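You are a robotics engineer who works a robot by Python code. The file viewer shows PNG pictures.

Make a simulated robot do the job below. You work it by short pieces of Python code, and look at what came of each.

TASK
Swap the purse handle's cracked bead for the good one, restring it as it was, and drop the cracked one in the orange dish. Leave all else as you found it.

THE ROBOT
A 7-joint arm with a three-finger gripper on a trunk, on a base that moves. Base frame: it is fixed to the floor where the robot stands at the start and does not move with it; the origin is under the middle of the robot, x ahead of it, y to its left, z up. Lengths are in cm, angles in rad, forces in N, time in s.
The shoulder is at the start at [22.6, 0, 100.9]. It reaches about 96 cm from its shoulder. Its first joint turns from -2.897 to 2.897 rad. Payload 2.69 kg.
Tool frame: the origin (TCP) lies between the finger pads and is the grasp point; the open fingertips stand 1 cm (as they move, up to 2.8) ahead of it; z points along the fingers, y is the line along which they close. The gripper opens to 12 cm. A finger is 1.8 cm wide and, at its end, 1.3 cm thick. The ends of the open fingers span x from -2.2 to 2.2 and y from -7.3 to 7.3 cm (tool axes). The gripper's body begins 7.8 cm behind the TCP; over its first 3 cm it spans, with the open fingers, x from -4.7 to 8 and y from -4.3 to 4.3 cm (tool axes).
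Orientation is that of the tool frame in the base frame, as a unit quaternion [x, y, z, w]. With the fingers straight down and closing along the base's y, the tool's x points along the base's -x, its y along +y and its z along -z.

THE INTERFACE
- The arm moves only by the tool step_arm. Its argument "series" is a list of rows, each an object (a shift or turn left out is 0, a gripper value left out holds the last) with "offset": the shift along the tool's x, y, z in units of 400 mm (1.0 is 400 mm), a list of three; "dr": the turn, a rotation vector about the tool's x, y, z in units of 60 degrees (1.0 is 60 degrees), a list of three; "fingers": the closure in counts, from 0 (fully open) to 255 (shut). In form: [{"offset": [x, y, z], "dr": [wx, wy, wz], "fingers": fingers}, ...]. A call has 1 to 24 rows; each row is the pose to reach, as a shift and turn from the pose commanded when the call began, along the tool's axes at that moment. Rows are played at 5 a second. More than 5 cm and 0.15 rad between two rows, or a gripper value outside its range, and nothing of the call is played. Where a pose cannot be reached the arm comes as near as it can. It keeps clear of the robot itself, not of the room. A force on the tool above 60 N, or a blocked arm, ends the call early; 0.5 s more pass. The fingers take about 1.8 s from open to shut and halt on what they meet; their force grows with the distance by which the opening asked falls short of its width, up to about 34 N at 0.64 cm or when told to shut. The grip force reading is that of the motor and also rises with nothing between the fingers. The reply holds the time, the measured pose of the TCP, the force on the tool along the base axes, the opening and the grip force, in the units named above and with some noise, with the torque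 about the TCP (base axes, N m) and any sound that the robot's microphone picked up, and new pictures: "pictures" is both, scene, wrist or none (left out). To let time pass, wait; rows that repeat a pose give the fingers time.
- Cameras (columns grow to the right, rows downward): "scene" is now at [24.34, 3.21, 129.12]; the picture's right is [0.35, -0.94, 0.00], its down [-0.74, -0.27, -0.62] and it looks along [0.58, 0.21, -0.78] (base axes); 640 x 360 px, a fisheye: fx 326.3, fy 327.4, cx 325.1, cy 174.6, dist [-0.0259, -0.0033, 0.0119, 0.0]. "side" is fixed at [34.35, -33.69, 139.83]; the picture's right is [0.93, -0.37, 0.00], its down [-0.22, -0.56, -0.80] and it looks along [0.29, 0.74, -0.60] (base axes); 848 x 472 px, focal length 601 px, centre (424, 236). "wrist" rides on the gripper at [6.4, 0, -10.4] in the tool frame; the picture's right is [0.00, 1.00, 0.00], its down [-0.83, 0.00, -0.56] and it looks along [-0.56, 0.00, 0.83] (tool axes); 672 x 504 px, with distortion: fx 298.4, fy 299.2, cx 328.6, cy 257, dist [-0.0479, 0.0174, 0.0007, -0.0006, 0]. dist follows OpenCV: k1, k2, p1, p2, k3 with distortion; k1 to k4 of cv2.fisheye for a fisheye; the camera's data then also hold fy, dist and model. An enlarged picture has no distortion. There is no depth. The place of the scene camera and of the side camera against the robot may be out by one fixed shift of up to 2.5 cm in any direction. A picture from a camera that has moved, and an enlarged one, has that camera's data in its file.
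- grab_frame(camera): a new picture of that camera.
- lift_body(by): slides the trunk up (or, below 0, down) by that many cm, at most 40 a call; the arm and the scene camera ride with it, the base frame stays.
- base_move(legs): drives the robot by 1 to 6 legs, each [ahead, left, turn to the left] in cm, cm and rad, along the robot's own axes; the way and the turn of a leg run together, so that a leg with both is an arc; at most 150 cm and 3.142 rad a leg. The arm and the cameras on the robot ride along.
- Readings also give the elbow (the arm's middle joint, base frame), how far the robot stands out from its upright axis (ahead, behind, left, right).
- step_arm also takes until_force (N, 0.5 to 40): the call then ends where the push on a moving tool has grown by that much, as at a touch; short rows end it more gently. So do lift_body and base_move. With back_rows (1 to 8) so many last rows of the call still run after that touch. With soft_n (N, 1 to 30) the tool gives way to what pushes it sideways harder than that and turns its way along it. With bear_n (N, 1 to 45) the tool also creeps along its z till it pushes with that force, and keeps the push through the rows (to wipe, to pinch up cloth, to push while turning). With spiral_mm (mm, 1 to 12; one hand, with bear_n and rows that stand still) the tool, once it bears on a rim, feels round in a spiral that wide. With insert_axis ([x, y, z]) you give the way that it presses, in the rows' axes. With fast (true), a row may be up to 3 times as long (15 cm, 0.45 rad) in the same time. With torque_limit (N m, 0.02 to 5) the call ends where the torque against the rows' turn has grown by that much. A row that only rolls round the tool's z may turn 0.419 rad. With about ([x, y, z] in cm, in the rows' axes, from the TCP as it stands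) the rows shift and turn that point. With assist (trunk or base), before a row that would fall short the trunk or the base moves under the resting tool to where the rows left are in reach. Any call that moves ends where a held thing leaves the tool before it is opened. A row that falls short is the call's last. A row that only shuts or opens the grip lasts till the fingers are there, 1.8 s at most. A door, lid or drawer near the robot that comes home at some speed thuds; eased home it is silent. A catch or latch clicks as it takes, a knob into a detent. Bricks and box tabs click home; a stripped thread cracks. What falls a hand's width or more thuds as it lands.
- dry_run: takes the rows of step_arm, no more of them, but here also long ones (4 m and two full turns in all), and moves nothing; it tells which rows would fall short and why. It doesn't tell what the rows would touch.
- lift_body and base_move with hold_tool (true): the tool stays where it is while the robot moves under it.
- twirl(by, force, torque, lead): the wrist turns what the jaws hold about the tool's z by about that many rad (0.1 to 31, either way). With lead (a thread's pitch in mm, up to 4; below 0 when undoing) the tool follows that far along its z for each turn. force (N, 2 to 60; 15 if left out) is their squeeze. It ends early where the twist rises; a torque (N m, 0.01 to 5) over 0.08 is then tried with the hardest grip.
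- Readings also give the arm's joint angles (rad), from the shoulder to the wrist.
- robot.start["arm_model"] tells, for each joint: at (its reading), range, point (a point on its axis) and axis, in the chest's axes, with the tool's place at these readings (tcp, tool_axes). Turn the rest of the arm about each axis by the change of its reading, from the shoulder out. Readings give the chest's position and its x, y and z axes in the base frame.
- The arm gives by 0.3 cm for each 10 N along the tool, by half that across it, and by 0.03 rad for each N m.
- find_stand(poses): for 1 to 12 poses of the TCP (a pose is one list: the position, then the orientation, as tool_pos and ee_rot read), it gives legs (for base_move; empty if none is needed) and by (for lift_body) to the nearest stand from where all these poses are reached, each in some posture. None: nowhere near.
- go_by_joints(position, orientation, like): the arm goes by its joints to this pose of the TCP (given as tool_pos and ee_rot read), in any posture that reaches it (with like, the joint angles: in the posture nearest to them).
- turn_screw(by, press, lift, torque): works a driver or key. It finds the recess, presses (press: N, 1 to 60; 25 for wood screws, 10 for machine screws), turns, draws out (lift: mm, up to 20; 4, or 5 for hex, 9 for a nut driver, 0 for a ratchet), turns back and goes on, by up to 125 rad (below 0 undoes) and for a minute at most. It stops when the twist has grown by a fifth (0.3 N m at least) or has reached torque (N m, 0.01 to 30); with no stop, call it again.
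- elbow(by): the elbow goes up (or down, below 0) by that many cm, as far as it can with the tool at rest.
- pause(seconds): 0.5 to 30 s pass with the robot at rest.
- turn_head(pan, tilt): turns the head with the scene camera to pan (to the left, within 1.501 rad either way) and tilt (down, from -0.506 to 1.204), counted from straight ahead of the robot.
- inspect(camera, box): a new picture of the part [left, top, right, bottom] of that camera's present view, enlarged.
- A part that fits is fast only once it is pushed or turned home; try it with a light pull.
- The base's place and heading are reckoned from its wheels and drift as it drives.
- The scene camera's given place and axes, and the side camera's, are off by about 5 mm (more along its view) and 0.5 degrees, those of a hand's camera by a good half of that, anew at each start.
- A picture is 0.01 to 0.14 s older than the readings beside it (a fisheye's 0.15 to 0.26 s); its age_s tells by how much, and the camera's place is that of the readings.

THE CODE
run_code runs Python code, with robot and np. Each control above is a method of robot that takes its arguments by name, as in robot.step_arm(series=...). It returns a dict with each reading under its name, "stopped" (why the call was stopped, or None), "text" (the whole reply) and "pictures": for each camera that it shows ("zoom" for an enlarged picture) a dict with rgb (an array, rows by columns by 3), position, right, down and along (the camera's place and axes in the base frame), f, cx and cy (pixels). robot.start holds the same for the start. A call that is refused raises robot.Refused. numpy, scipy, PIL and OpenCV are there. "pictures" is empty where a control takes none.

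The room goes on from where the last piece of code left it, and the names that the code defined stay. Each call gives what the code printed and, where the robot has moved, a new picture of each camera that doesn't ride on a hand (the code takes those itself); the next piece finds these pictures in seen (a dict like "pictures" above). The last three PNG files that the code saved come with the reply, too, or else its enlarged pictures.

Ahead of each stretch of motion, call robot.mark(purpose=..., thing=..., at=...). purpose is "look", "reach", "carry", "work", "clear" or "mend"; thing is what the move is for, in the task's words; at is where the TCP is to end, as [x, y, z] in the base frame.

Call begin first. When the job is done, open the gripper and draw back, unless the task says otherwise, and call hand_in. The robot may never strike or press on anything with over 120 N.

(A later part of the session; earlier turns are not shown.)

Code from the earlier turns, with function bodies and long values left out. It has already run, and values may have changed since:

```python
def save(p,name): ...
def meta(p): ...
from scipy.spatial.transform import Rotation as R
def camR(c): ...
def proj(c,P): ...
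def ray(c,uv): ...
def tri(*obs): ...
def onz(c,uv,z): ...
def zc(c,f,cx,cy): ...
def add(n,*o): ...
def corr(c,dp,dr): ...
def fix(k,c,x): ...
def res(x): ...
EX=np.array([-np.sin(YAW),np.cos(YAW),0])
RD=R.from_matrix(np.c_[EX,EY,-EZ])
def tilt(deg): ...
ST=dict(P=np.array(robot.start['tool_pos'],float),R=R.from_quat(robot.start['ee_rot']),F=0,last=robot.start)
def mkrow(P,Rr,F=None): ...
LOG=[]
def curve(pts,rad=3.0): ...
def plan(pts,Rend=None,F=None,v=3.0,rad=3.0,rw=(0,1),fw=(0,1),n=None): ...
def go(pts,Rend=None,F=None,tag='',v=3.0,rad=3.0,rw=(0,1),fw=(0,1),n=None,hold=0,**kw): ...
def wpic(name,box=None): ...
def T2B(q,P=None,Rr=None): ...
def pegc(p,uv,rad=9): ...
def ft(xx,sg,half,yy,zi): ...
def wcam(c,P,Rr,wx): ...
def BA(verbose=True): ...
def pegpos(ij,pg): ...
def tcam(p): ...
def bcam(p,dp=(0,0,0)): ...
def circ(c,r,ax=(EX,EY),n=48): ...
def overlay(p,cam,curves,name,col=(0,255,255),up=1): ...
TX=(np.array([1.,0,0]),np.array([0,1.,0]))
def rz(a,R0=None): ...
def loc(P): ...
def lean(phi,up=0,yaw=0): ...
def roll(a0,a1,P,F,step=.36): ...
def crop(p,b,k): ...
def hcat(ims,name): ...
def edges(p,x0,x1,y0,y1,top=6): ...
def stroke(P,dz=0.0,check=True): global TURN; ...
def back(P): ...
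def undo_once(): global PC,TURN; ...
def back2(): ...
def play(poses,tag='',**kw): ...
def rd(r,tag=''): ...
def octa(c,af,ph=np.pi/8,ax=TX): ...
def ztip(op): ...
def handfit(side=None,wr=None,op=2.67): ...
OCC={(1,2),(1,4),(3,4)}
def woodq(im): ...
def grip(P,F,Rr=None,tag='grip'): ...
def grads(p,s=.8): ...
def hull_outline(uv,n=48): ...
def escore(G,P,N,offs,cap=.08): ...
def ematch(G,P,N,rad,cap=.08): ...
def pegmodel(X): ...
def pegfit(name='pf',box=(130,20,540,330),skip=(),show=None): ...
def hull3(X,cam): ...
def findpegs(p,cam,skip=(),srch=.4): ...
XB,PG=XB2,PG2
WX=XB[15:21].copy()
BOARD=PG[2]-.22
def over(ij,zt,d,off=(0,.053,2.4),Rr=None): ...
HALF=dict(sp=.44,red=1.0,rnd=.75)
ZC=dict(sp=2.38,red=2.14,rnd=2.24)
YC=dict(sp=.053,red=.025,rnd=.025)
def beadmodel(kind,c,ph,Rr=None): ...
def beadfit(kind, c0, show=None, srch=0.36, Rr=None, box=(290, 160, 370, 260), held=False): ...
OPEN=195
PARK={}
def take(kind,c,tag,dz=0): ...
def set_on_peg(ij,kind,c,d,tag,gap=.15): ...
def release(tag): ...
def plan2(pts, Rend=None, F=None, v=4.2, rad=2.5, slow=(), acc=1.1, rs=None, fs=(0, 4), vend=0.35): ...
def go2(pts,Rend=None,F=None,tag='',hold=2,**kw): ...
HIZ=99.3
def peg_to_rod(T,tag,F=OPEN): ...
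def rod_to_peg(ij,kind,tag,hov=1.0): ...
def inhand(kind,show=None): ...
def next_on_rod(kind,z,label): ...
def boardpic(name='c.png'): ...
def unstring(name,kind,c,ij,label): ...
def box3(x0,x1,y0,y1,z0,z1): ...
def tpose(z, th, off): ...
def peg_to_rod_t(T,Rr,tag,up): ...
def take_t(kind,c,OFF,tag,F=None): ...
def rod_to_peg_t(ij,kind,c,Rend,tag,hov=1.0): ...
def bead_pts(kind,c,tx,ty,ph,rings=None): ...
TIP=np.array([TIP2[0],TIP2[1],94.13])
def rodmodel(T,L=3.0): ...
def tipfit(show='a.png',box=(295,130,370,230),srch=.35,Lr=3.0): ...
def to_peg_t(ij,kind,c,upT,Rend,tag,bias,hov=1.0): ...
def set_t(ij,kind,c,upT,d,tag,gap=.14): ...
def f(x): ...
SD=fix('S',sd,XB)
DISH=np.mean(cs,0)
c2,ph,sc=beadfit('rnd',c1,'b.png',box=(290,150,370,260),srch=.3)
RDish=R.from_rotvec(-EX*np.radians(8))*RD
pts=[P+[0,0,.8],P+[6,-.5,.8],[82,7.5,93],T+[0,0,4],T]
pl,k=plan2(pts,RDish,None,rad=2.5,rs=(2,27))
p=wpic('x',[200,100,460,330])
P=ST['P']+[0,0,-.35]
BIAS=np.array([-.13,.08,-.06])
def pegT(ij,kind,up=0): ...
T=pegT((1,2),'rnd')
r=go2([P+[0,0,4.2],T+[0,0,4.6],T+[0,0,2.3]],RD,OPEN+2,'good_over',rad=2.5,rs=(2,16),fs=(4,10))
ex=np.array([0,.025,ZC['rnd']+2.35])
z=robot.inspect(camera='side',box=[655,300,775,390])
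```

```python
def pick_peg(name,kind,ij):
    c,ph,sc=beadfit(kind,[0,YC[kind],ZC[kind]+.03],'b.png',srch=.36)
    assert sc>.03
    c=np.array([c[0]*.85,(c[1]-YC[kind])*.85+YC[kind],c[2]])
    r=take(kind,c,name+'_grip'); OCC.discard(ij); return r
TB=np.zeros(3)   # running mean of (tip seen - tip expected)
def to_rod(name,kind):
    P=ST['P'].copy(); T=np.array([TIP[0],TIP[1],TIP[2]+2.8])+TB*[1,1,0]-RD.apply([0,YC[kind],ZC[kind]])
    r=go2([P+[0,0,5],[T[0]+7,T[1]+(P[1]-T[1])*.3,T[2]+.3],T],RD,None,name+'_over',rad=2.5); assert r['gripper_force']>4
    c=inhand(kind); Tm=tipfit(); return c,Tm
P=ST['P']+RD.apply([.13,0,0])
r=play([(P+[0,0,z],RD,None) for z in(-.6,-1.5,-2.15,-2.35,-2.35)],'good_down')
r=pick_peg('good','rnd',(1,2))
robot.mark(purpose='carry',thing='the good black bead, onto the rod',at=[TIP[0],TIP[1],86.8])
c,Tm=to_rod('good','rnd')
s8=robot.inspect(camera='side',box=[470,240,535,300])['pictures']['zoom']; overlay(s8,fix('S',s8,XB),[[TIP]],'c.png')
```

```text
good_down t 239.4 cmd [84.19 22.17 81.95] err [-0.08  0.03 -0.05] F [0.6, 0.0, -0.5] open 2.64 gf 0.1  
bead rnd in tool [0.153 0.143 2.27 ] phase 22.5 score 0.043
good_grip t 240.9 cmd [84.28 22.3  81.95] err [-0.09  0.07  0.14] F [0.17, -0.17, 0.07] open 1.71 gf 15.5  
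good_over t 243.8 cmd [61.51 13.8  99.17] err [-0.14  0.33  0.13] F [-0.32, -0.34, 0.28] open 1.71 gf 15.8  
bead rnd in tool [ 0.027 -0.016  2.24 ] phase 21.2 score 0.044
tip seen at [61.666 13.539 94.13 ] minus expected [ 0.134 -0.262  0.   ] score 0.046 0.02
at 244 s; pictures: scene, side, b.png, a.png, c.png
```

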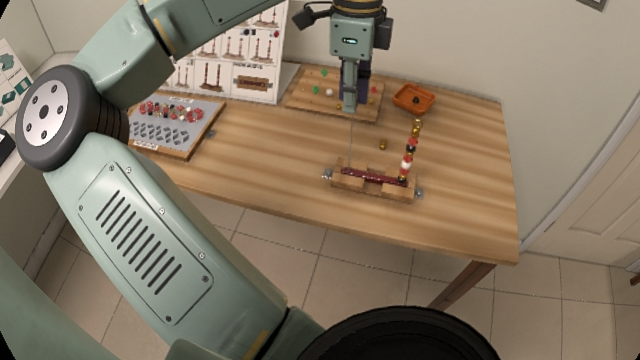

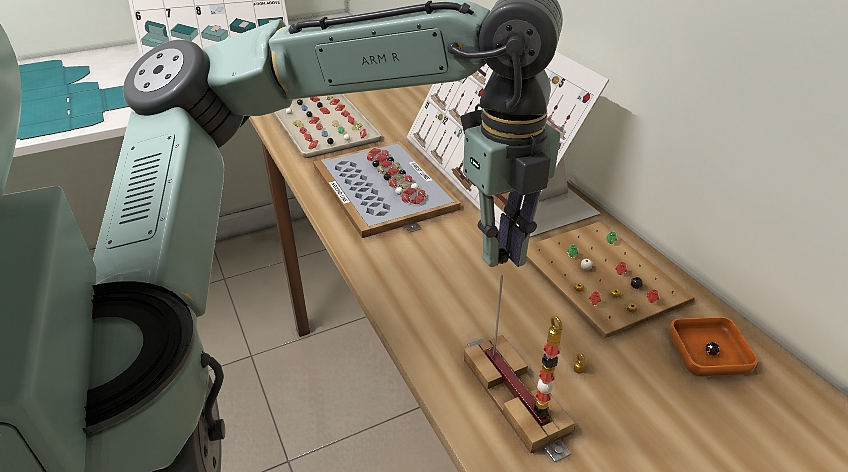

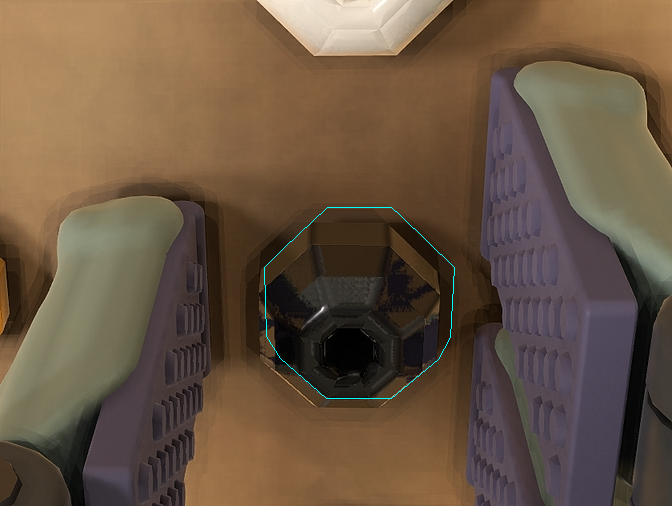

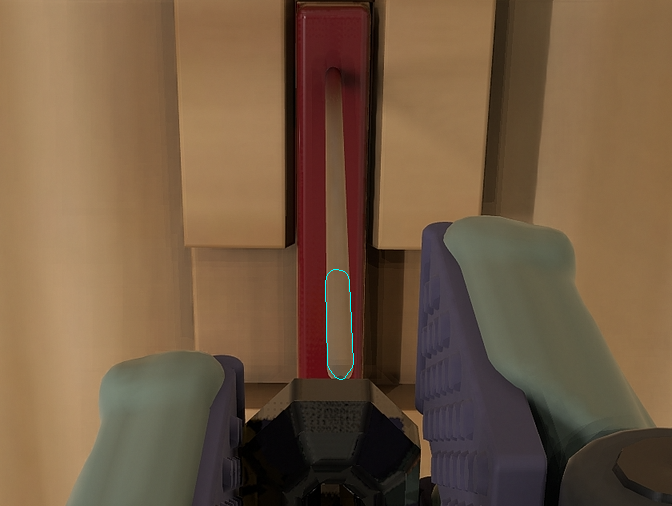

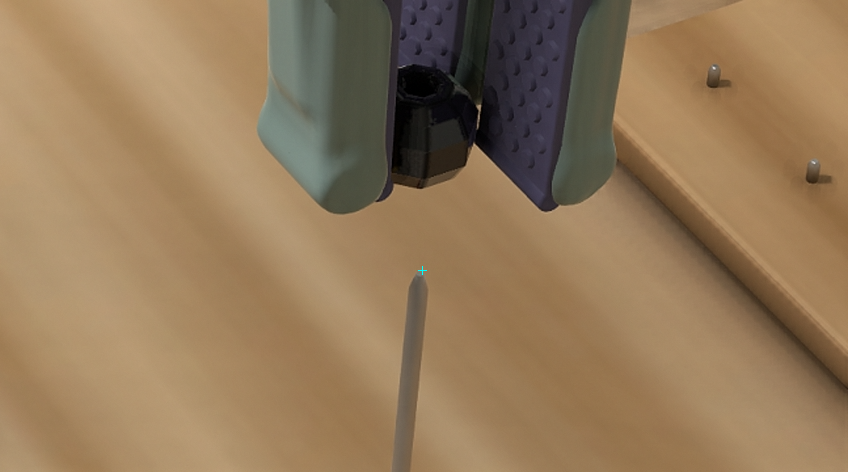

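```python
def tipfit(show='a.png',box=(295,130,370,230),srch=.35,Lr=3.0):
    p=wpic('tf',list(box)); Pr=np.array(ST['last']['tool_pos']); Pr[2]=.5*(Pr[2]+ST['P'][2]); cam=wcam(p,Pr,ST['R'],WX); G=grads(p,1.0); s=cam['f']/((TIP-cam['position'])@cam['along'])
    P,N=hull_outline(proj(cam,rodmodel(TIP,Lr)),200); t=proj(cam,TIP)[0]; b=proj(cam,TIP-[0,0,Lr])[0]; ax=(t-b)/np.linalg.norm(t-b); along=(P-b)@ax
    keep=along>.2*s; w=keep&((t-P)@ax<.25*s); P=np.vstack([P[keep],P[w],P[w]]); N=np.vstack([N[keep],N[w],N[w]])
    o,sc,md=ematch(G,P,N,int(srch*s),.06); Tm=onz(cam,t+o,TIP[2])
    print('tip (reading frame)',np.round(Tm,3),'score',round(sc,3),round(md,3))
    if show: overlay(p,cam,[hull3(rodmodel(Tm,Lr),cam)],show)
    return Tm
MERR=np.array([-.04,.08,0.])
def thread(name,kind,c,Tr,zend):
    cur=np.array(ST['last']['tool_pos'])-ST['P']; P=Tr-(.65*MERR+.35*cur)-RD.apply(c); z0=TIP[2]+c[2]+HALF[kind]   # TCP height at which the hole's mouth meets the tip
    zs=[ST['P'][2]-.5,z0+.8,z0+.35,z0+.1,z0-.1,z0-.3,z0-.55,z0-.9]; zs=[z for z in zs if z>zend+.1]+[max(z0-1.3,zend)]
    r=play([(np.array([P[0],P[1],z]),RD,None) for z in zs],name+'_thread',until_force=2.2)
    assert r['stopped'] is None,'touched'
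    return r
def slide(name,zend):
    P=ST['P'].copy()
    if P[2]-zend>.05: r=go2([[P[0],P[1],zend]],None,None,name+'_slide',v=2.2,hold=1); assert r['stopped'] is None
Tr=tipfit(); c=np.array([.012,.0,2.27])
r=thread('good','rnd',c,Tr,86.85)
p=wpic('x',[290,160,370,260]); save(p,'b.png')
```

```text
tip (reading frame) [61.532 13.845 94.13 ] score 0.052 0.024
good_thread t 246.2 cmd [61.61 13.66 95.88] err [-0.09  0.21  0.07] F [0.2, -0.5, 0.0] open 1.71 gf 15.2
at 246 s; pictures: scene, side, a.png, b.png
```

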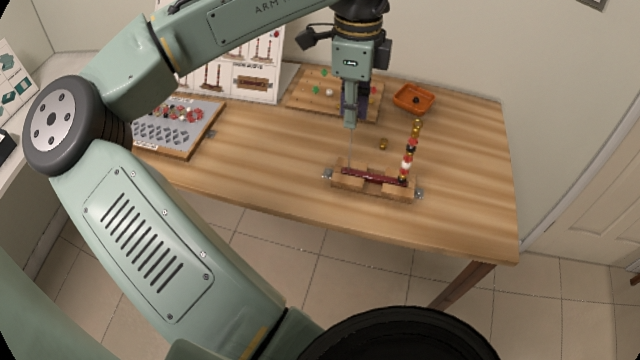

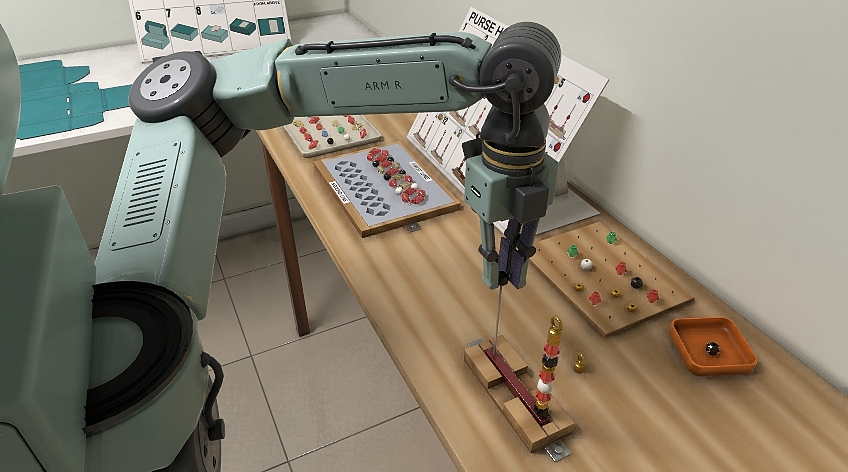

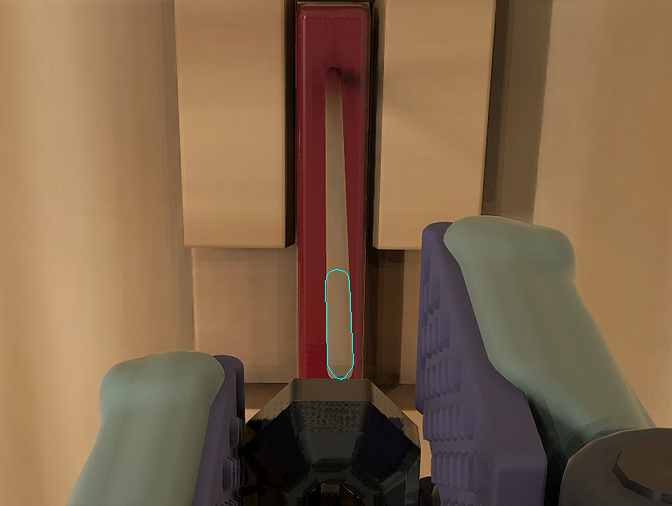

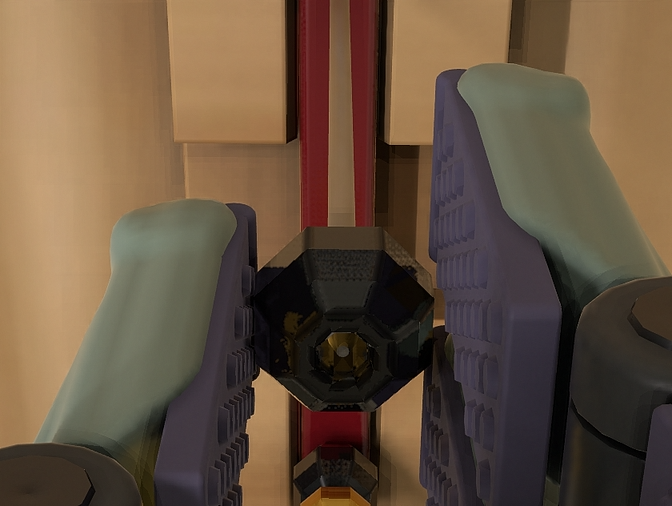

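```python
ZC['sp']=2.46
def let_go(label,name):
    robot.mark(purpose='clear',thing=label,at=[float(ST['P'][0]),float(ST['P'][1]),HIZ])
    P=ST['P'].copy(); return play([(P,RD,ST['F']-14),(P+[0,0,.15],RD,OPEN+2)],name+'_open')
def rod_to_pick(name,kind,label):
    ij=PARK[name]; P=ST['P'].copy(); T=pegT(ij,kind); top=np.array([P[0],P[1],HIZ])
    robot.mark(purpose='reach',thing=label,at=list(T))
    return go2([top,[P[0]+6,P[1]+(T[1]-P[1])*.3,HIZ],T+[0,0,6],T],RD,OPEN+1,name+'_at',rad=2.2,slow=[(T+[0,0,2.6],1.0)])
def pick_peg(name,kind):
    ij=PARK[name]; d,_=pegfit(); X=pegpos(ij,PG); X[2]=BOARD+.05+HALF[kind]
    c0=RD.inv().apply(X-ST['P']-(BIAS if d is None else d)); print('from pegs',np.round(c0,3))
    c,ph,sc=beadfit(kind,c0,'b.png',srch=.12)
    c=.5*(c+c0); want=np.array([0,YC[kind],c[2]]); c=want+(c-want)*.8
    r=take(kind,c,name+'_grip'); OCC.discard(ij); return r
slide('good',86.85)
let_go('the good black bead','good')
r=rod_to_pick('sp1','sp','the lowest gold spacer')
r=pick_peg('sp1','sp')
robot.mark(purpose='carry',thing='the lowest gold spacer, onto the rod',at=[TIP[0],TIP[1],86.8])
TB=np.array([.05,-.08,0])
def to_rod(name,kind):
    P=ST['P'].copy(); T=np.array([TIP[0],TIP[1],TIP[2]+3.1])+TB*[1,1,0]-RD.apply([0,YC[kind],ZC[kind]])
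    r=go2([P+[0,0,5],[T[0]+7,T[1]+(P[1]-T[1])*.3,T[2]+.3],T],RD,None,name+'_over',rad=2.5); assert r['gripper_force']>4
    c=inhand(kind,'c.png'); Tm=tipfit(); return c,Tm
c,Tr=to_rod('sp1','sp')
```

```text
good_slide t 247.9 cmd [61.61 13.66 86.85] err [-0.08 -0.02  0.03] F [-0.4, 0.5, 0.0] open 1.71 gf 15.5  
good_open t 248.8 cmd [61.61 13.66 87.  ] err [-0.11 -0.01  0.06] F [1.0, 0.3, 0.1] open 2.77 gf 0.1  
sp1_at t 252.3 cmd [80.2  21.7  81.88] err [-0.08  0.03 -0.13] F [-0.34, -0.4, 1.79] open 2.77 gf 0.0  
pegs 5 rms 0.34 tip true-cmd [-0.049 -0.123 -0.052] rot [-0.003 -0.002  0.004]
from pegs [ 0.209 -0.01   2.468]
bead sp in tool [ 0.263 -0.018  2.468] phase 0.0 score 0.04
sp1_grip t 253.8 cmd [80.13 21.88 81.88] err [-0.12  0.03 -0.12] F [0.32, -0.22, -0.03] open 1.29 gf 11.3  
sp1_over t 256.5 cmd [61.53 13.72 99.69] err [0.07 0.09 0.11] F [-0.65, -0.06, 0.36] open 1.29 gf 11.3  
bead sp in tool [ 0.054 -0.015  2.46 ] phase 13.7 score 0.041
tip (reading frame) [61.554 13.683 94.13 ] score 0.06 0.023
at 257 s; pictures: scene, side, b.png, c.png, a.png
```

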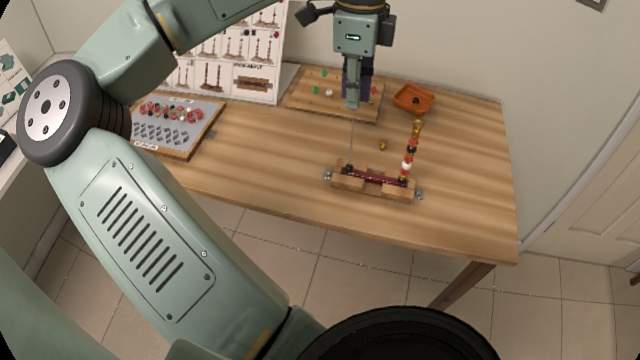

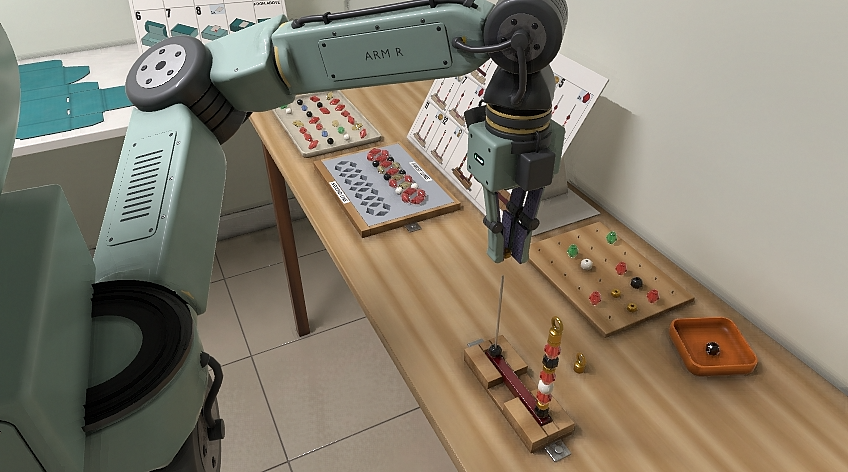

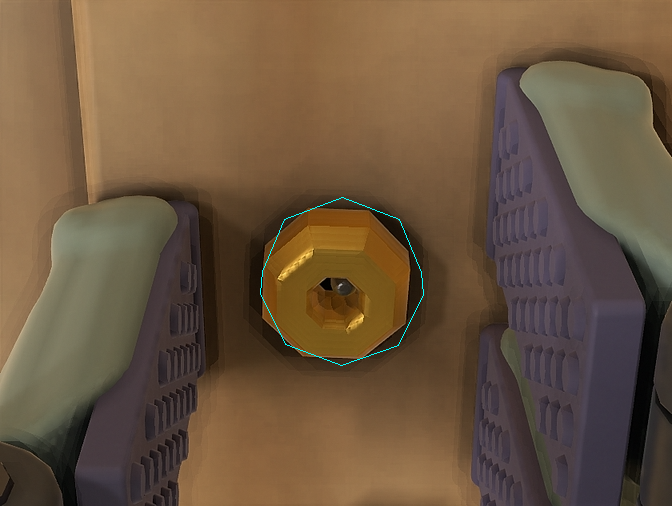

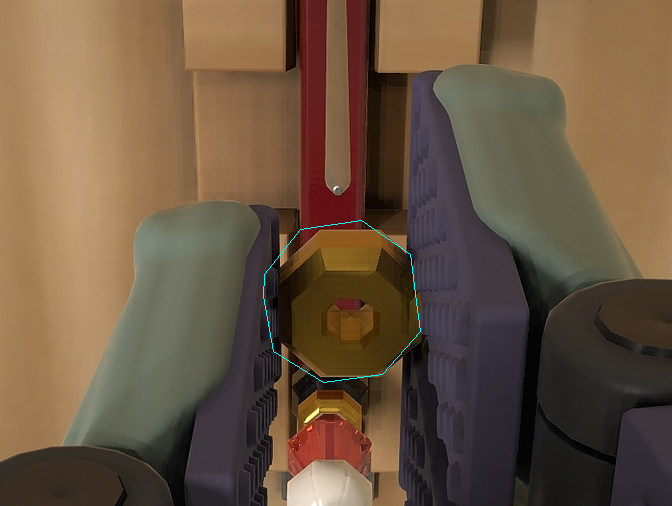

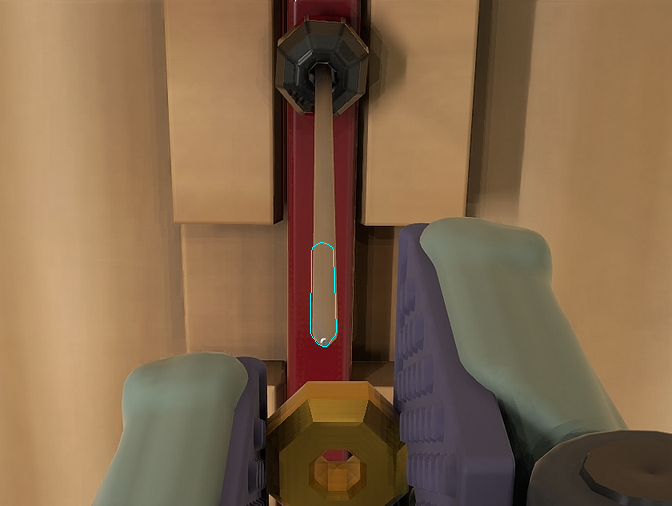

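```python
def nominal(kind,c):
    c0=np.array([0,YC[kind]+.005,ZC[kind]+.02]); assert np.abs(c-c0).max()<.25,'bead moved in the hand'
    return np.array([.5*c[0],c0[1],.5*(c0[2]+c[2])])
SEAT=dict(good=80.95,sp1=82.16,red1=83.6,white=85.33,red2=87.08,sp2=88.46,blk=89.66,red3=91.44,sp3=92.87)
def string(name,kind,c,Tr,label):
    c=nominal(kind,c); zend=max(86.85,SEAT[name]+c[2]+.22)
    thread(name,kind,c,Tr,zend); slide(name,zend); let_go(label,name)
def fetch(name,kind,label):
    rod_to_pick(name,kind,label); pick_peg(name,kind)
    robot.mark(purpose='carry',thing=label+', onto the rod',at=[TIP[0],TIP[1],max(86.85,SEAT[name]+ZC[kind]+.2)])
    return to_rod(name,kind)
string('sp1','sp',c,Tr,'the lowest gold spacer')
c,Tr=fetch('red1','red','the lower red bead')
```

```text
sp1_thread t 259.1 cmd [61.5  13.58 95.77] err [-0.02  0.06  0.15] F [-0.5, -0.4, -1.2] open 1.29 gf 11.1  
sp1_slide t 260.7 cmd [61.5  13.58 86.85] err [-0.13  0.03  0.17] F [-0.6, 0.2, -0.4] open 1.29 gf 11.3  
sp1_open t 261.9 cmd [61.5  13.58 87.  ] err [-0.14  0.07  0.11] F [-0.1, -0.5, -0.3] open 2.73 gf 0.0  
red1_at t 265.4 cmd [80.53 18.22 82.12] err [-0.14 -0.05  0.06] F [-0.28, -0.05, -0.03] open 2.73 gf 0.0  
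pegs 4 rms 0.25 tip true-cmd [-0.097 -0.035  0.076] rot [-0.003 -0.     0.003]
from pegs [0.117 0.002 2.276]
bead red in tool [0.067 0.012 2.276] phase 25.0 score 0.05
red1_grip t 267.2 cmd [80.51 18.3  82.12] err [-0.16 -0.03  0.14] F [-0.02, 0.29, -0.05] open 1.74 gf 15.8  
red1_over t 269.9 cmd [61.56 13.72 99.37] err [0.11 0.09 0.05] F [-0.27, -0.24, 0.0] open 1.74 gf 15.4  
bead red in tool [0.104 0.01  2.14 ] phase 27.5 score 0.048
tip (reading frame) [61.582 13.648 94.13 ] score 0.06 0.023
at 270 s; pictures: scene, side, b.png, c.png, a.png
```

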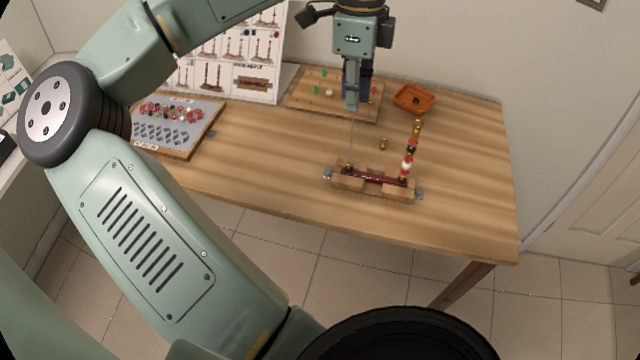

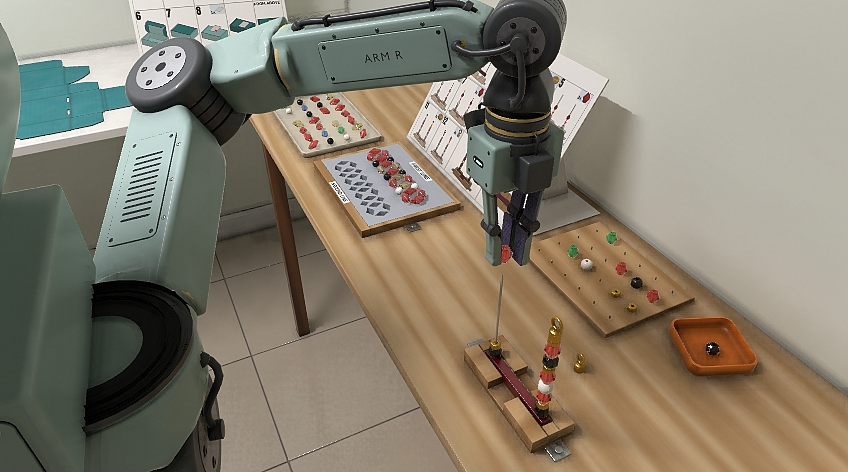

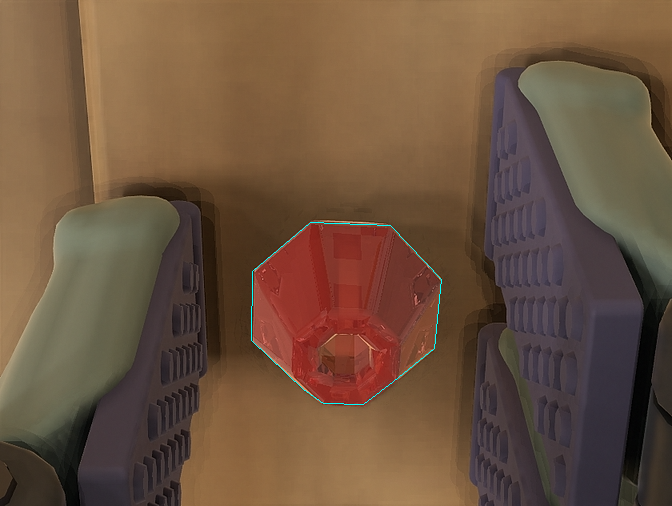

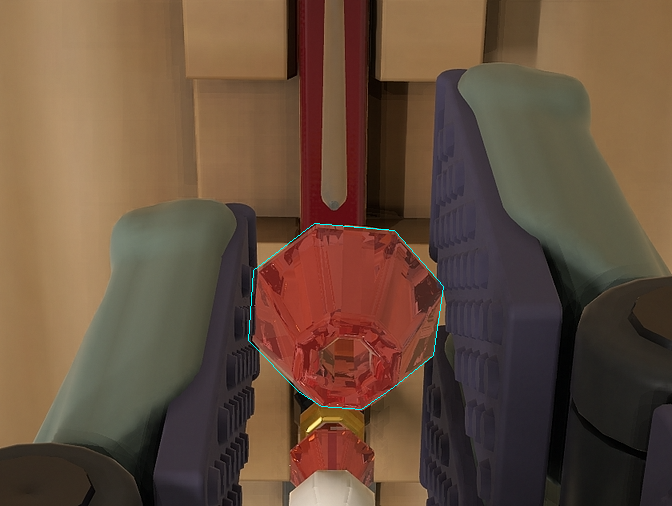

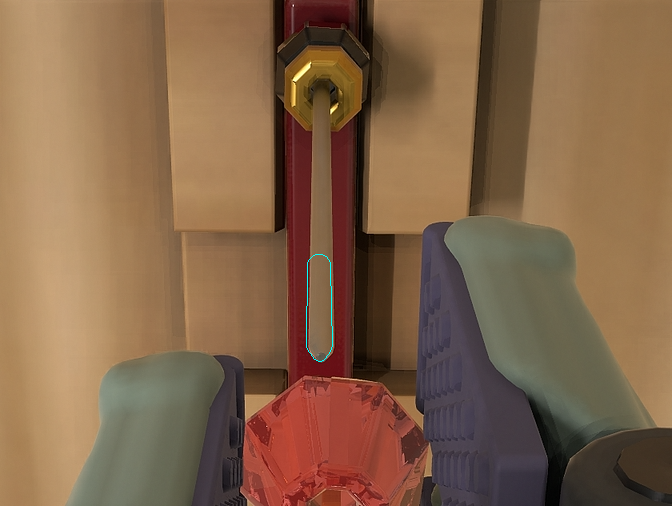

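```python
TIP[:2]=[61.55,13.68]; TB=np.array([0,-.06,0])
string('red1','red',c,Tr,'the lower red bead')
c,Tr=fetch('white','rnd','the white bead'); assert np.abs(Tr-TIP).max()<.25
string('white','rnd',c,Tr,'the white bead')
c,Tr=fetch('red2','red','the middle red bead')
```

```text
red1_thread t 272.3 cmd [61.54 13.54 96.04] err [-0.05  0.14  0.09] F [-0.6, 0.5, 0.2] open 1.74 gf 15.5  
red1_slide t 274.0 cmd [61.54 13.54 86.85] err [-0.01  0.08  0.18] F [-0.4, -1.3, -0.1] open 1.74 gf 15.4  
red1_open t 275.1 cmd [61.54 13.54 87.  ] err [-0.09  0.09  0.06] F [0.1, 0.6, 0.9] open 2.65 gf 0.1  
white_at t 278.8 cmd [83.91 25.51 82.  ] err [ 0.03  0.11 -0.19] F [0.34, -0.18, -0.04] open 2.65 gf 0.0  
pegs 9 rms 0.22 tip true-cmd [ 0.001  0.004 -0.063] rot [-0.002  0.007  0.004]
from pegs [ 0.087 -0.099  2.237]
bead rnd in tool [ 0.073 -0.078  2.237] phase 22.5 score 0.046
white_grip t 280.3 cmd [83.81 25.57 82.  ] err [-0.14  0.08 -0.05] F [-0.07, -0.31, -0.21] open 1.73 gf 15.7  
white_over t 283.2 cmd [61.53 13.62 99.47] err [ 0.06 -0.12  0.14] F [-0.45, -0.27, 0.23] open 1.73 gf 15.4  
bead rnd in tool [-0.043 -0.008  2.24 ] phase 21.2 score 0.042
tip (reading frame) [61.444 13.606 94.13 ] score 0.06 0.024
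white_thread t 285.6 cmd [61.42 13.6  95.84] err [0.14 0.19 0.12] F [-0.9, 0.0, -0.6] open 1.73 gf 15.3  
white_slide t 287.3 cmd [61.42 13.6  87.78] err [-0.18  0.08  0.31] F [-0.9, 3.1, 1.2] open 1.73 gf 14.9  
white_open t 288.2 cmd [61.42 13.6  87.93] err [-0.19 -0.04  0.04] F [-0.4, 0.3, 0.7] open 2.7 gf 0.3  
red2_at t 292.4 cmd [88.18 22.37 82.12] err [0.01 0.14 0.05] F [-0.43, -0.13, 0.02] open 2.7 gf 0.1  
pegs 9 rms 0.2 tip true-cmd [-0.048  0.088  0.063] rot [-0.001 -0.     0.004]
from pegs [-0.001 -0.057  2.263]
bead red in tool [ 0.065 -0.003  2.263] phase 22.5 score 0.049
red2_grip t 294.2 cmd [88.13 22.39 82.12] err [0.07 0.11 0.03] F [0.22, 0.16, -0.03] open 1.69 gf 11.9  
red2_over t 297.1 cmd [61.53 13.62 99.37] err [0.1  0.19 0.21] F [-0.27, -0.54, 0.36] open 1.69 gf 11.8  
bead red in tool [0.064 0.024 2.14 ] phase 22.5 score 0.048
tip (reading frame) [61.606 13.688 94.13 ] score 0.06 0.022
at 297 s; pictures: scene, side, b.png, c.png, a.png
```

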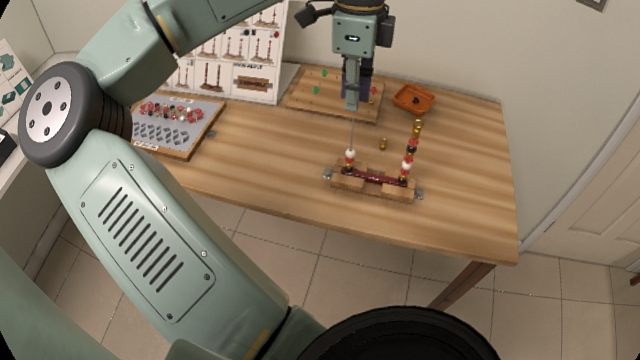

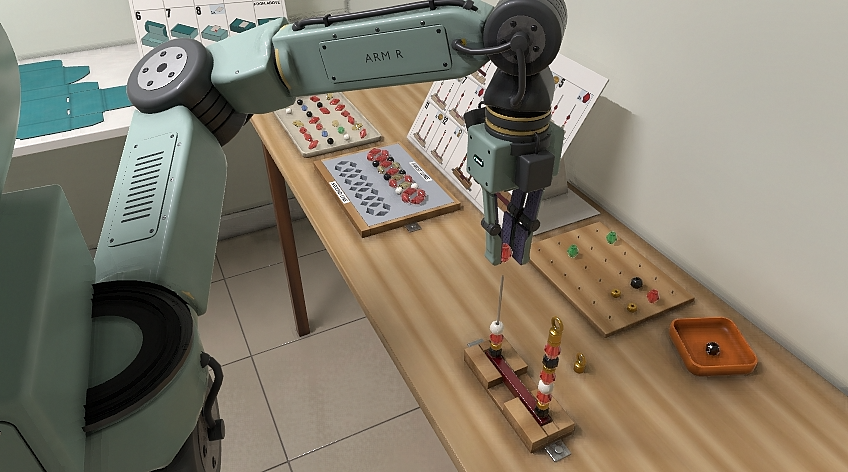

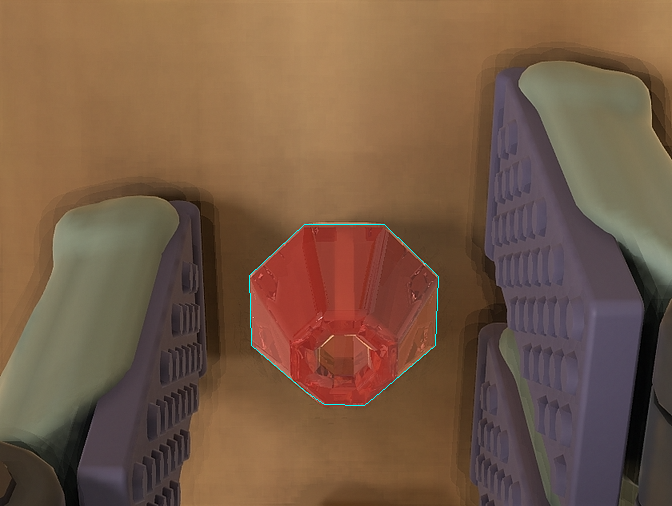

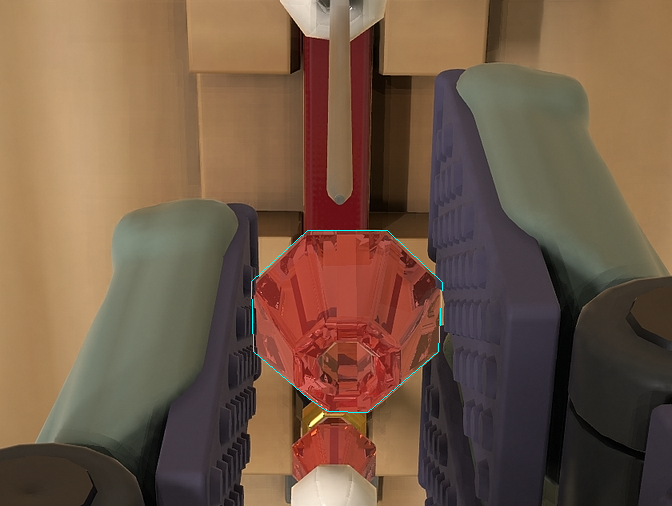

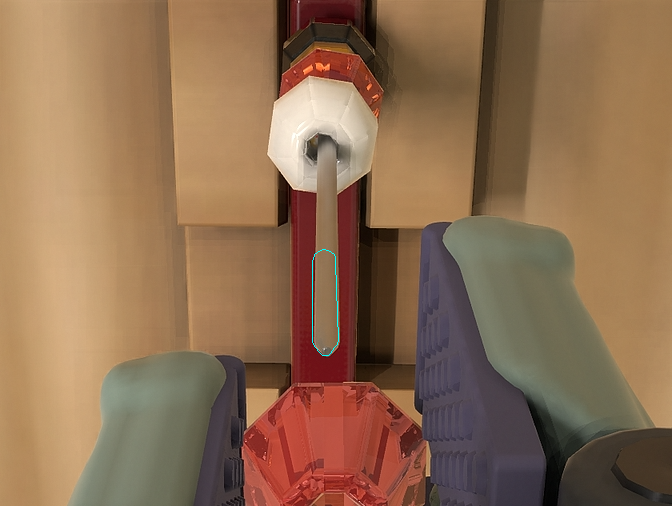

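```python
MERR=np.array([0,.09,0.])
def slide(name,zend):
    P=ST['P'].copy()
    if P[2]-zend>.05: r=go2([[.5*(P[0]+61.53),.4*P[1]+.6*13.67,zend]],None,None,name+'_slide',v=2.2,hold=1); assert r['stopped'] is None
def pegT(ij,kind,up=0): return over(ij,BOARD+.05+HALF[kind]+ZC[kind]+up+(.06 if kind=='sp' else 0),np.array([-.08,.04,-.03]),(0,YC[kind],ZC[kind]))
string('red2','red',c,Tr,'the middle red bead')
c,Tr=fetch('sp2','sp','the middle gold spacer'); assert np.abs(Tr-TIP).max()<.25
string('sp2','sp',c,Tr,'the middle gold spacer')
c,Tr=fetch('blk','rnd','the upper black bead')
```

```text
red2_thread t 299.4 cmd [61.54 13.54 96.02] err [-0.03  0.16  0.17] F [-0.1, -0.4, -0.1] open 1.69 gf 11.7  
red2_slide t 300.7 cmd [61.54 13.62 89.49] err [-0.04  0.25  0.24] F [0.9, -1.8, 0.8] open 1.69 gf 12.0  
red2_open t 301.7 cmd [61.54 13.62 89.64] err [0.03 0.13 0.19] F [-0.1, -0.2, -0.4] open 2.78 gf 0.0  
sp2_at t 305.2 cmd [84.42 18.6  81.91] err [ 0.08 -0.12  0.04] F [0.29, 0.32, -0.16] open 2.78 gf 0.0  
pegs 10 rms 0.29 tip true-cmd [ 0.023 -0.216  0.02 ] rot [-0.003  0.009  0.005]
from pegs [ 0.264 -0.027  2.57 ]
bead sp in tool [ 0.272 -0.034  2.57 ] phase 23.8 score 0.039
sp2_grip t 306.7 cmd [84.34 18.8  81.91] err [ 0.02 -0.18 -0.04] F [-0.16, -0.06, -0.05] open 1.26 gf 10.9  
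sp2_over t 309.4 cmd [61.5  13.62 99.69] err [0.04 0.14 0.16] F [-0.47, 0.12, 0.25] open 1.26 gf 11.4  
bead sp in tool [ 0.073 -0.015  2.46 ] phase 20.0 score 0.04
tip (reading frame) [61.534 13.803 94.13 ] score 0.06 0.024
sp2_thread t 311.9 cmd [61.46 13.67 95.78] err [0.09 0.23 0.08] F [-0.5, -0.5, -0.1] open 1.26 gf 11.0  
sp2_slide t 313.1 cmd [61.5  13.67 91.19] err [0.1  0.08 0.11] F [-0.2, 0.1, 1.1] open 1.26 gf 11.2  
sp2_open t 314.0 cmd [61.5  13.67 91.34] err [0.17 0.02 0.04] F [0.3, 0.0, -0.2] open 2.7 gf 0.1  
blk_at t 317.7 cmd [88.42 18.93 81.97] err [-0.22  0.12  0.02] F [-0.21, -0.4, -0.25] open 2.7 gf 0.0  
pegs 10 rms 0.24 tip true-cmd [-0.302  0.09   0.069] rot [-0.005  0.001  0.005]
from pegs [-0.069  0.242  2.339]
bead rnd in tool [0.02  0.32  2.339] phase 23.8 score 0.038
blk_grip t 319.2 cmd [88.63 18.93 81.97] err [-0.2   0.05 -0.01] F [-0.22, -0.1, -0.04] open 1.63 gf 11.4  
blk_over t 322.2 cmd [61.53 13.62 99.47] err [-0.09  0.26  0.13] F [0.04, -0.24, -0.49] open 1.63 gf 11.0  
bead rnd in tool [0.076 0.029 2.24 ] phase 25.0 score 0.044
tip (reading frame) [61.47  13.819 94.13 ] score 0.06 0.024
at 322 s; pictures: scene, side, b.png, c.png, a.png
```

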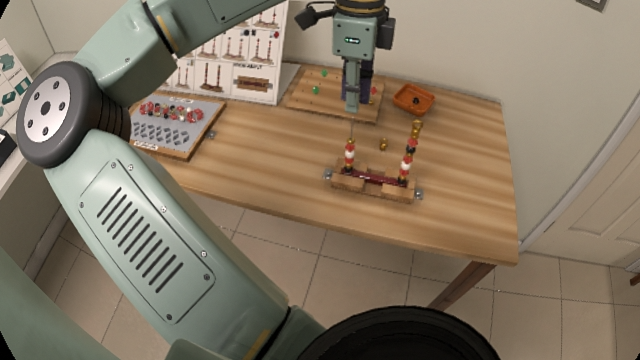

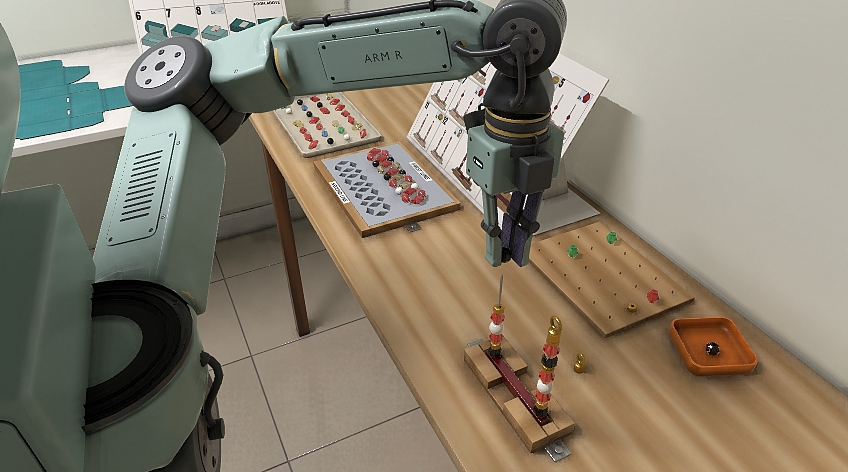

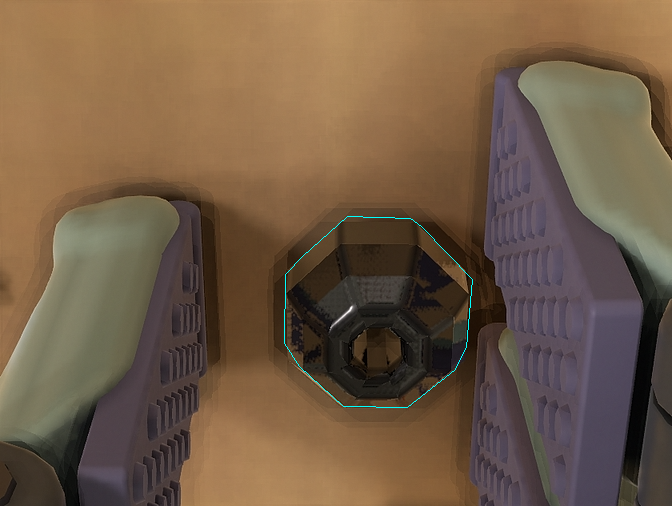

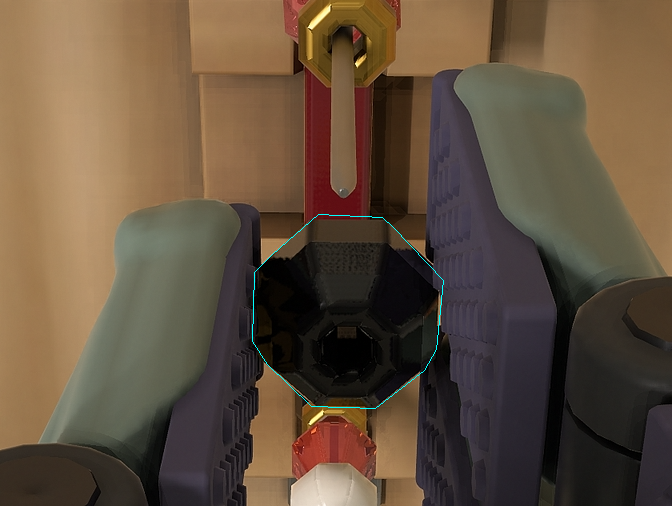

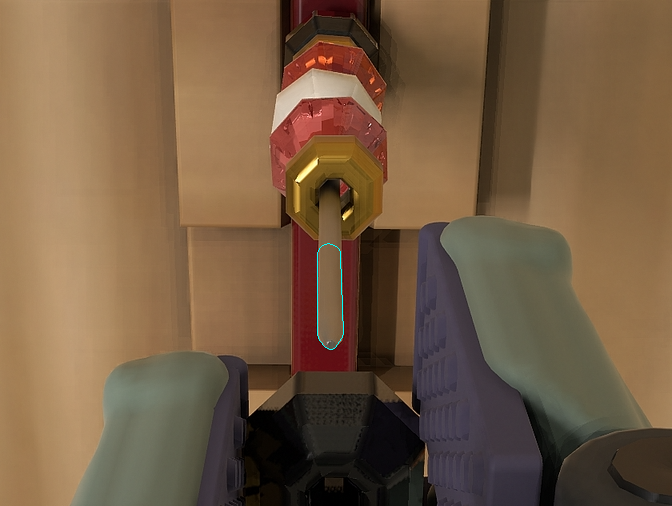

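```python
MERR=np.array([0,.13,0.]); TIP[:2]=[61.53,13.75]; TB=np.array([0,-.12,0]); LR=[2.5]
def to_rod(name,kind):
    P=ST['P'].copy(); T=np.array([TIP[0],TIP[1],TIP[2]+3.0])+TB*[1,1,0]-RD.apply([0,YC[kind],ZC[kind]])
    r=go2([P+[0,0,5],[T[0]+7,T[1]+(P[1]-T[1])*.3,T[2]+.3],T],RD,None,name+'_over',rad=2.5); assert r['gripper_force']>4
    c=inhand(kind,'c.png'); Tm=tipfit(Lr=LR[0],srch=.3); return c,Tm
def string(name,kind,c,Tr,label):
    c=nominal(kind,c); zend=max(86.85,SEAT[name]+c[2]+.1)
    thread(name,kind,c,Tr,zend); slide(name,zend); let_go(label,name)
string('blk','rnd',c,Tr,'the upper black bead')
c,Tr=fetch('red3','red','the top red bead'); assert np.abs(Tr-TIP).max()<.22
string('red3','red',c,Tr,'the top red bead')
LR[0]=1.4
c,Tr=fetch('sp3','sp','the top gold spacer')
```

```text
blk_thread t 324.7 cmd [61.47 13.62 95.9 ] err [0.03 0.13 0.18] F [0.0, -1.1, 0.2] open 1.62 gf 10.7  
blk_slide t 325.9 cmd [61.5  13.65 92.05] err [0.05 0.13 0.14] F [0.3, -0.6, 0.5] open 1.62 gf 10.5  
blk_open t 327.2 cmd [61.5  13.65 92.2 ] err [0.03 0.07 0.18] F [0.6, 0.2, 0.3] open 2.78 gf 0.2  
red3_at t 330.7 cmd [88.72 15.46 82.09] err [-0.08  0.13  0.1 ] F [0.11, -0.12, -0.19] open 2.78 gf 0.0  
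pegs 8 rms 0.3 tip true-cmd [-0.082  0.056  0.147] rot [-0.002  0.002  0.004]
from pegs [-0.016  0.025  2.317]
bead red in tool [-0.021 -0.03   2.317] phase 22.5 score 0.049
red3_grip t 332.5 cmd [88.7  15.44 82.09] err [-0.1   0.16  0.13] F [0.21, 0.2, -0.14] open 1.78 gf 15.1  
red3_over t 335.5 cmd [61.51 13.63 99.27] err [-0.12  0.17  0.07] F [-0.1, -0.26, 0.34] open 1.78 gf 15.7  
bead red in tool [ 0.043 -0.018  2.14 ] phase 22.5 score 0.047
tip (reading frame) [61.523 13.773 94.13 ] score 0.06 0.025
red3_thread t 337.7 cmd [61.53 13.62 96.  ] err [-0.22  0.03  0.16] F [0.0, 0.8, 0.7] open 1.78 gf 15.8  
red3_slide t 338.7 cmd [61.53 13.65 93.71] err [-0.06  0.13  0.14] F [-0.8, 0.0, 0.0] open 1.78 gf 15.2  
red3_open t 339.7 cmd [61.53 13.65 93.86] err [-0.04  0.11  0.11] F [0.0, -0.4, -0.2] open 2.7 gf 0.1  
sp3_at t 343.0 cmd [84.71 15.12 81.91] err [-0.03  0.14  0.12] F [0.1, 0.51, -0.01] open 2.7 gf 0.1  
pegs 9 rms 0.3 tip true-cmd [0.085 0.085 0.118] rot [0.001 0.006 0.006]
from pegs [-0.03  -0.116  2.668]
bead sp in tool [ 0.031 -0.098  2.668] phase 23.8 score 0.04
sp3_grip t 344.5 cmd [84.59 15.11 81.91] err [-0.07  0.11  0.09] F [0.33, 0.36, -0.01] open 1.4 gf 18.8  
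sp3_over t 347.2 cmd [61.48 13.63 99.59] err [-0.11  0.31  0.16] F [-0.06, 0.31, 0.0] open 1.4 gf 18.5  
bead sp in tool [0.015 0.029 2.46 ] phase 26.3 score 0.041
tip (reading frame) [61.488 13.773 94.13 ] score 0.06 0.027
at 347 s; pictures: scene, side, b.png, c.png, a.png
```

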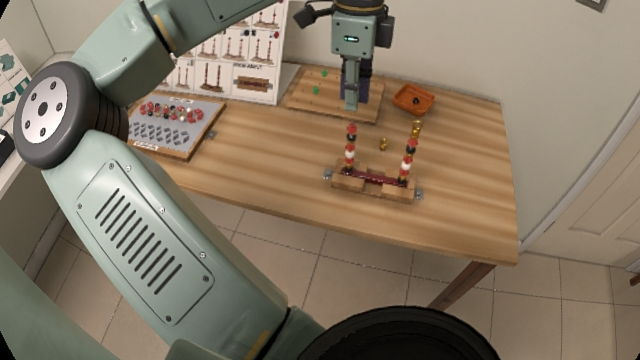

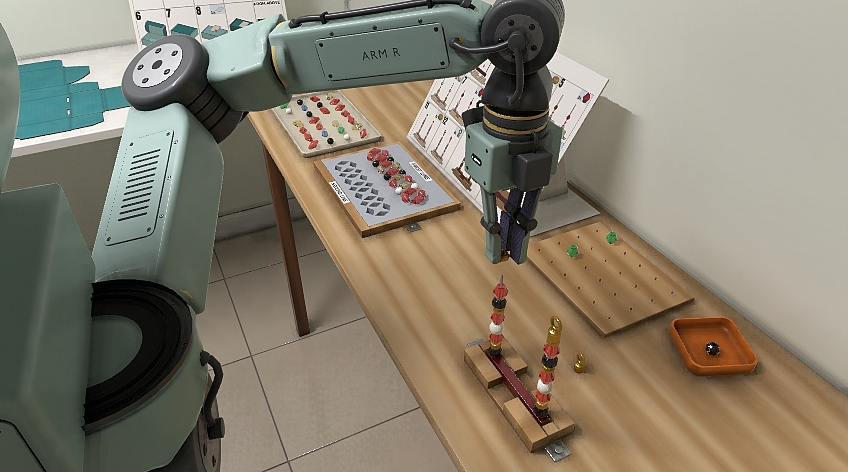

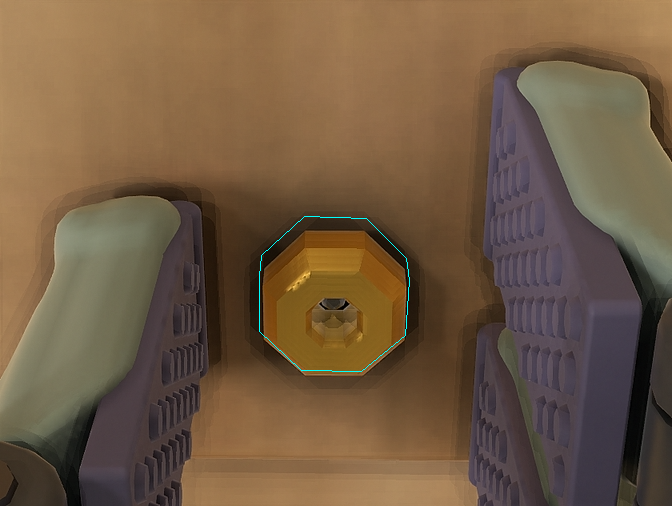

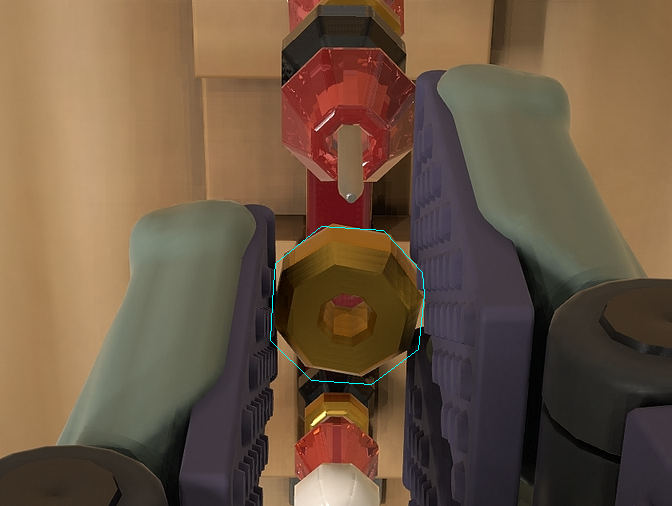

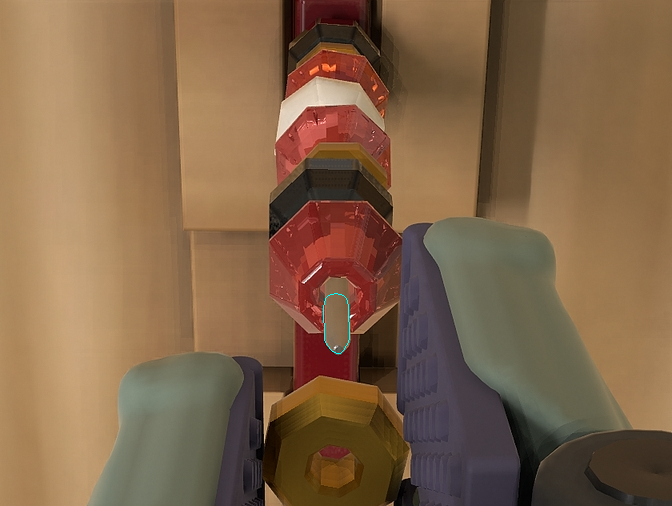

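```python
c=np.array([-.02,.035,2.62]); zend=SEAT['sp3']+c[2]+.08
thread('sp3','sp',c,Tr,zend); slide('sp3',zend); let_go('the top gold spacer','sp3')
P=ST['P'].copy(); T=np.array([72.0,8.92,80.92])
robot.mark(purpose='reach',thing='the ring cap',at=list(T))
r=go2([[P[0],P[1],HIZ-.5],[68,11,HIZ-.5],[T[0],T[1],90],T+[0,0,3.6]],RD,OPEN,'cap_over',rad=2.2)
def capmodel(c): # c: centre of the cap's foot, tool frame
    return np.vstack([circ(np.array(c)+[0,0,-z],r_,TX) for z,r_ in((0,.675),(.85,.675),(1.15,.45))])
Pr=np.array(r['tool_pos']); ex=RD.inv().apply(np.array([71.98,8.95,77.98])-Pr); print(ex)
p=wpic('capo',[290,130,370,240]); overlay(p,tcam(p),[circ(ex,.675,TX),circ(ex+[0,0,-.85],.675,TX)],'a.png')
sr=robot.inspect(camera='side',box=[465,253,535,323])['pictures']['zoom']; save(sr,'b.png')
cr=robot.inspect(camera='scene',box=[325,110,430,200])['pictures']['zoom']; save(cr,'c.png')
```

```text
sp3_thread t 349.6 cmd [61.49 13.6  95.89] err [-0.08  0.17  0.18] F [0.3, 1.1, -0.7] open 1.4 gf 18.5  
sp3_slide t 350.2 cmd [61.51 13.64 95.57] err [-0.1   0.02  0.16] F [-0.5, 0.4, 0.9] open 1.4 gf 19.1  
sp3_open t 351.3 cmd [61.51 13.64 95.72] err [-0.05 -0.01  0.22] F [-0.5, -0.2, -0.3] open 2.72 gf 0.1  
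cap_over t 353.6 cmd [72.    8.92 84.52] err [-0.1   0.12 -0.04] F [-0.28, 0.15, -0.22] open 2.72 gf 0.0  
[-0.097  0.072  6.5  ]
at 354 s; pictures: scene, side, a.png, b.png, c.png
```

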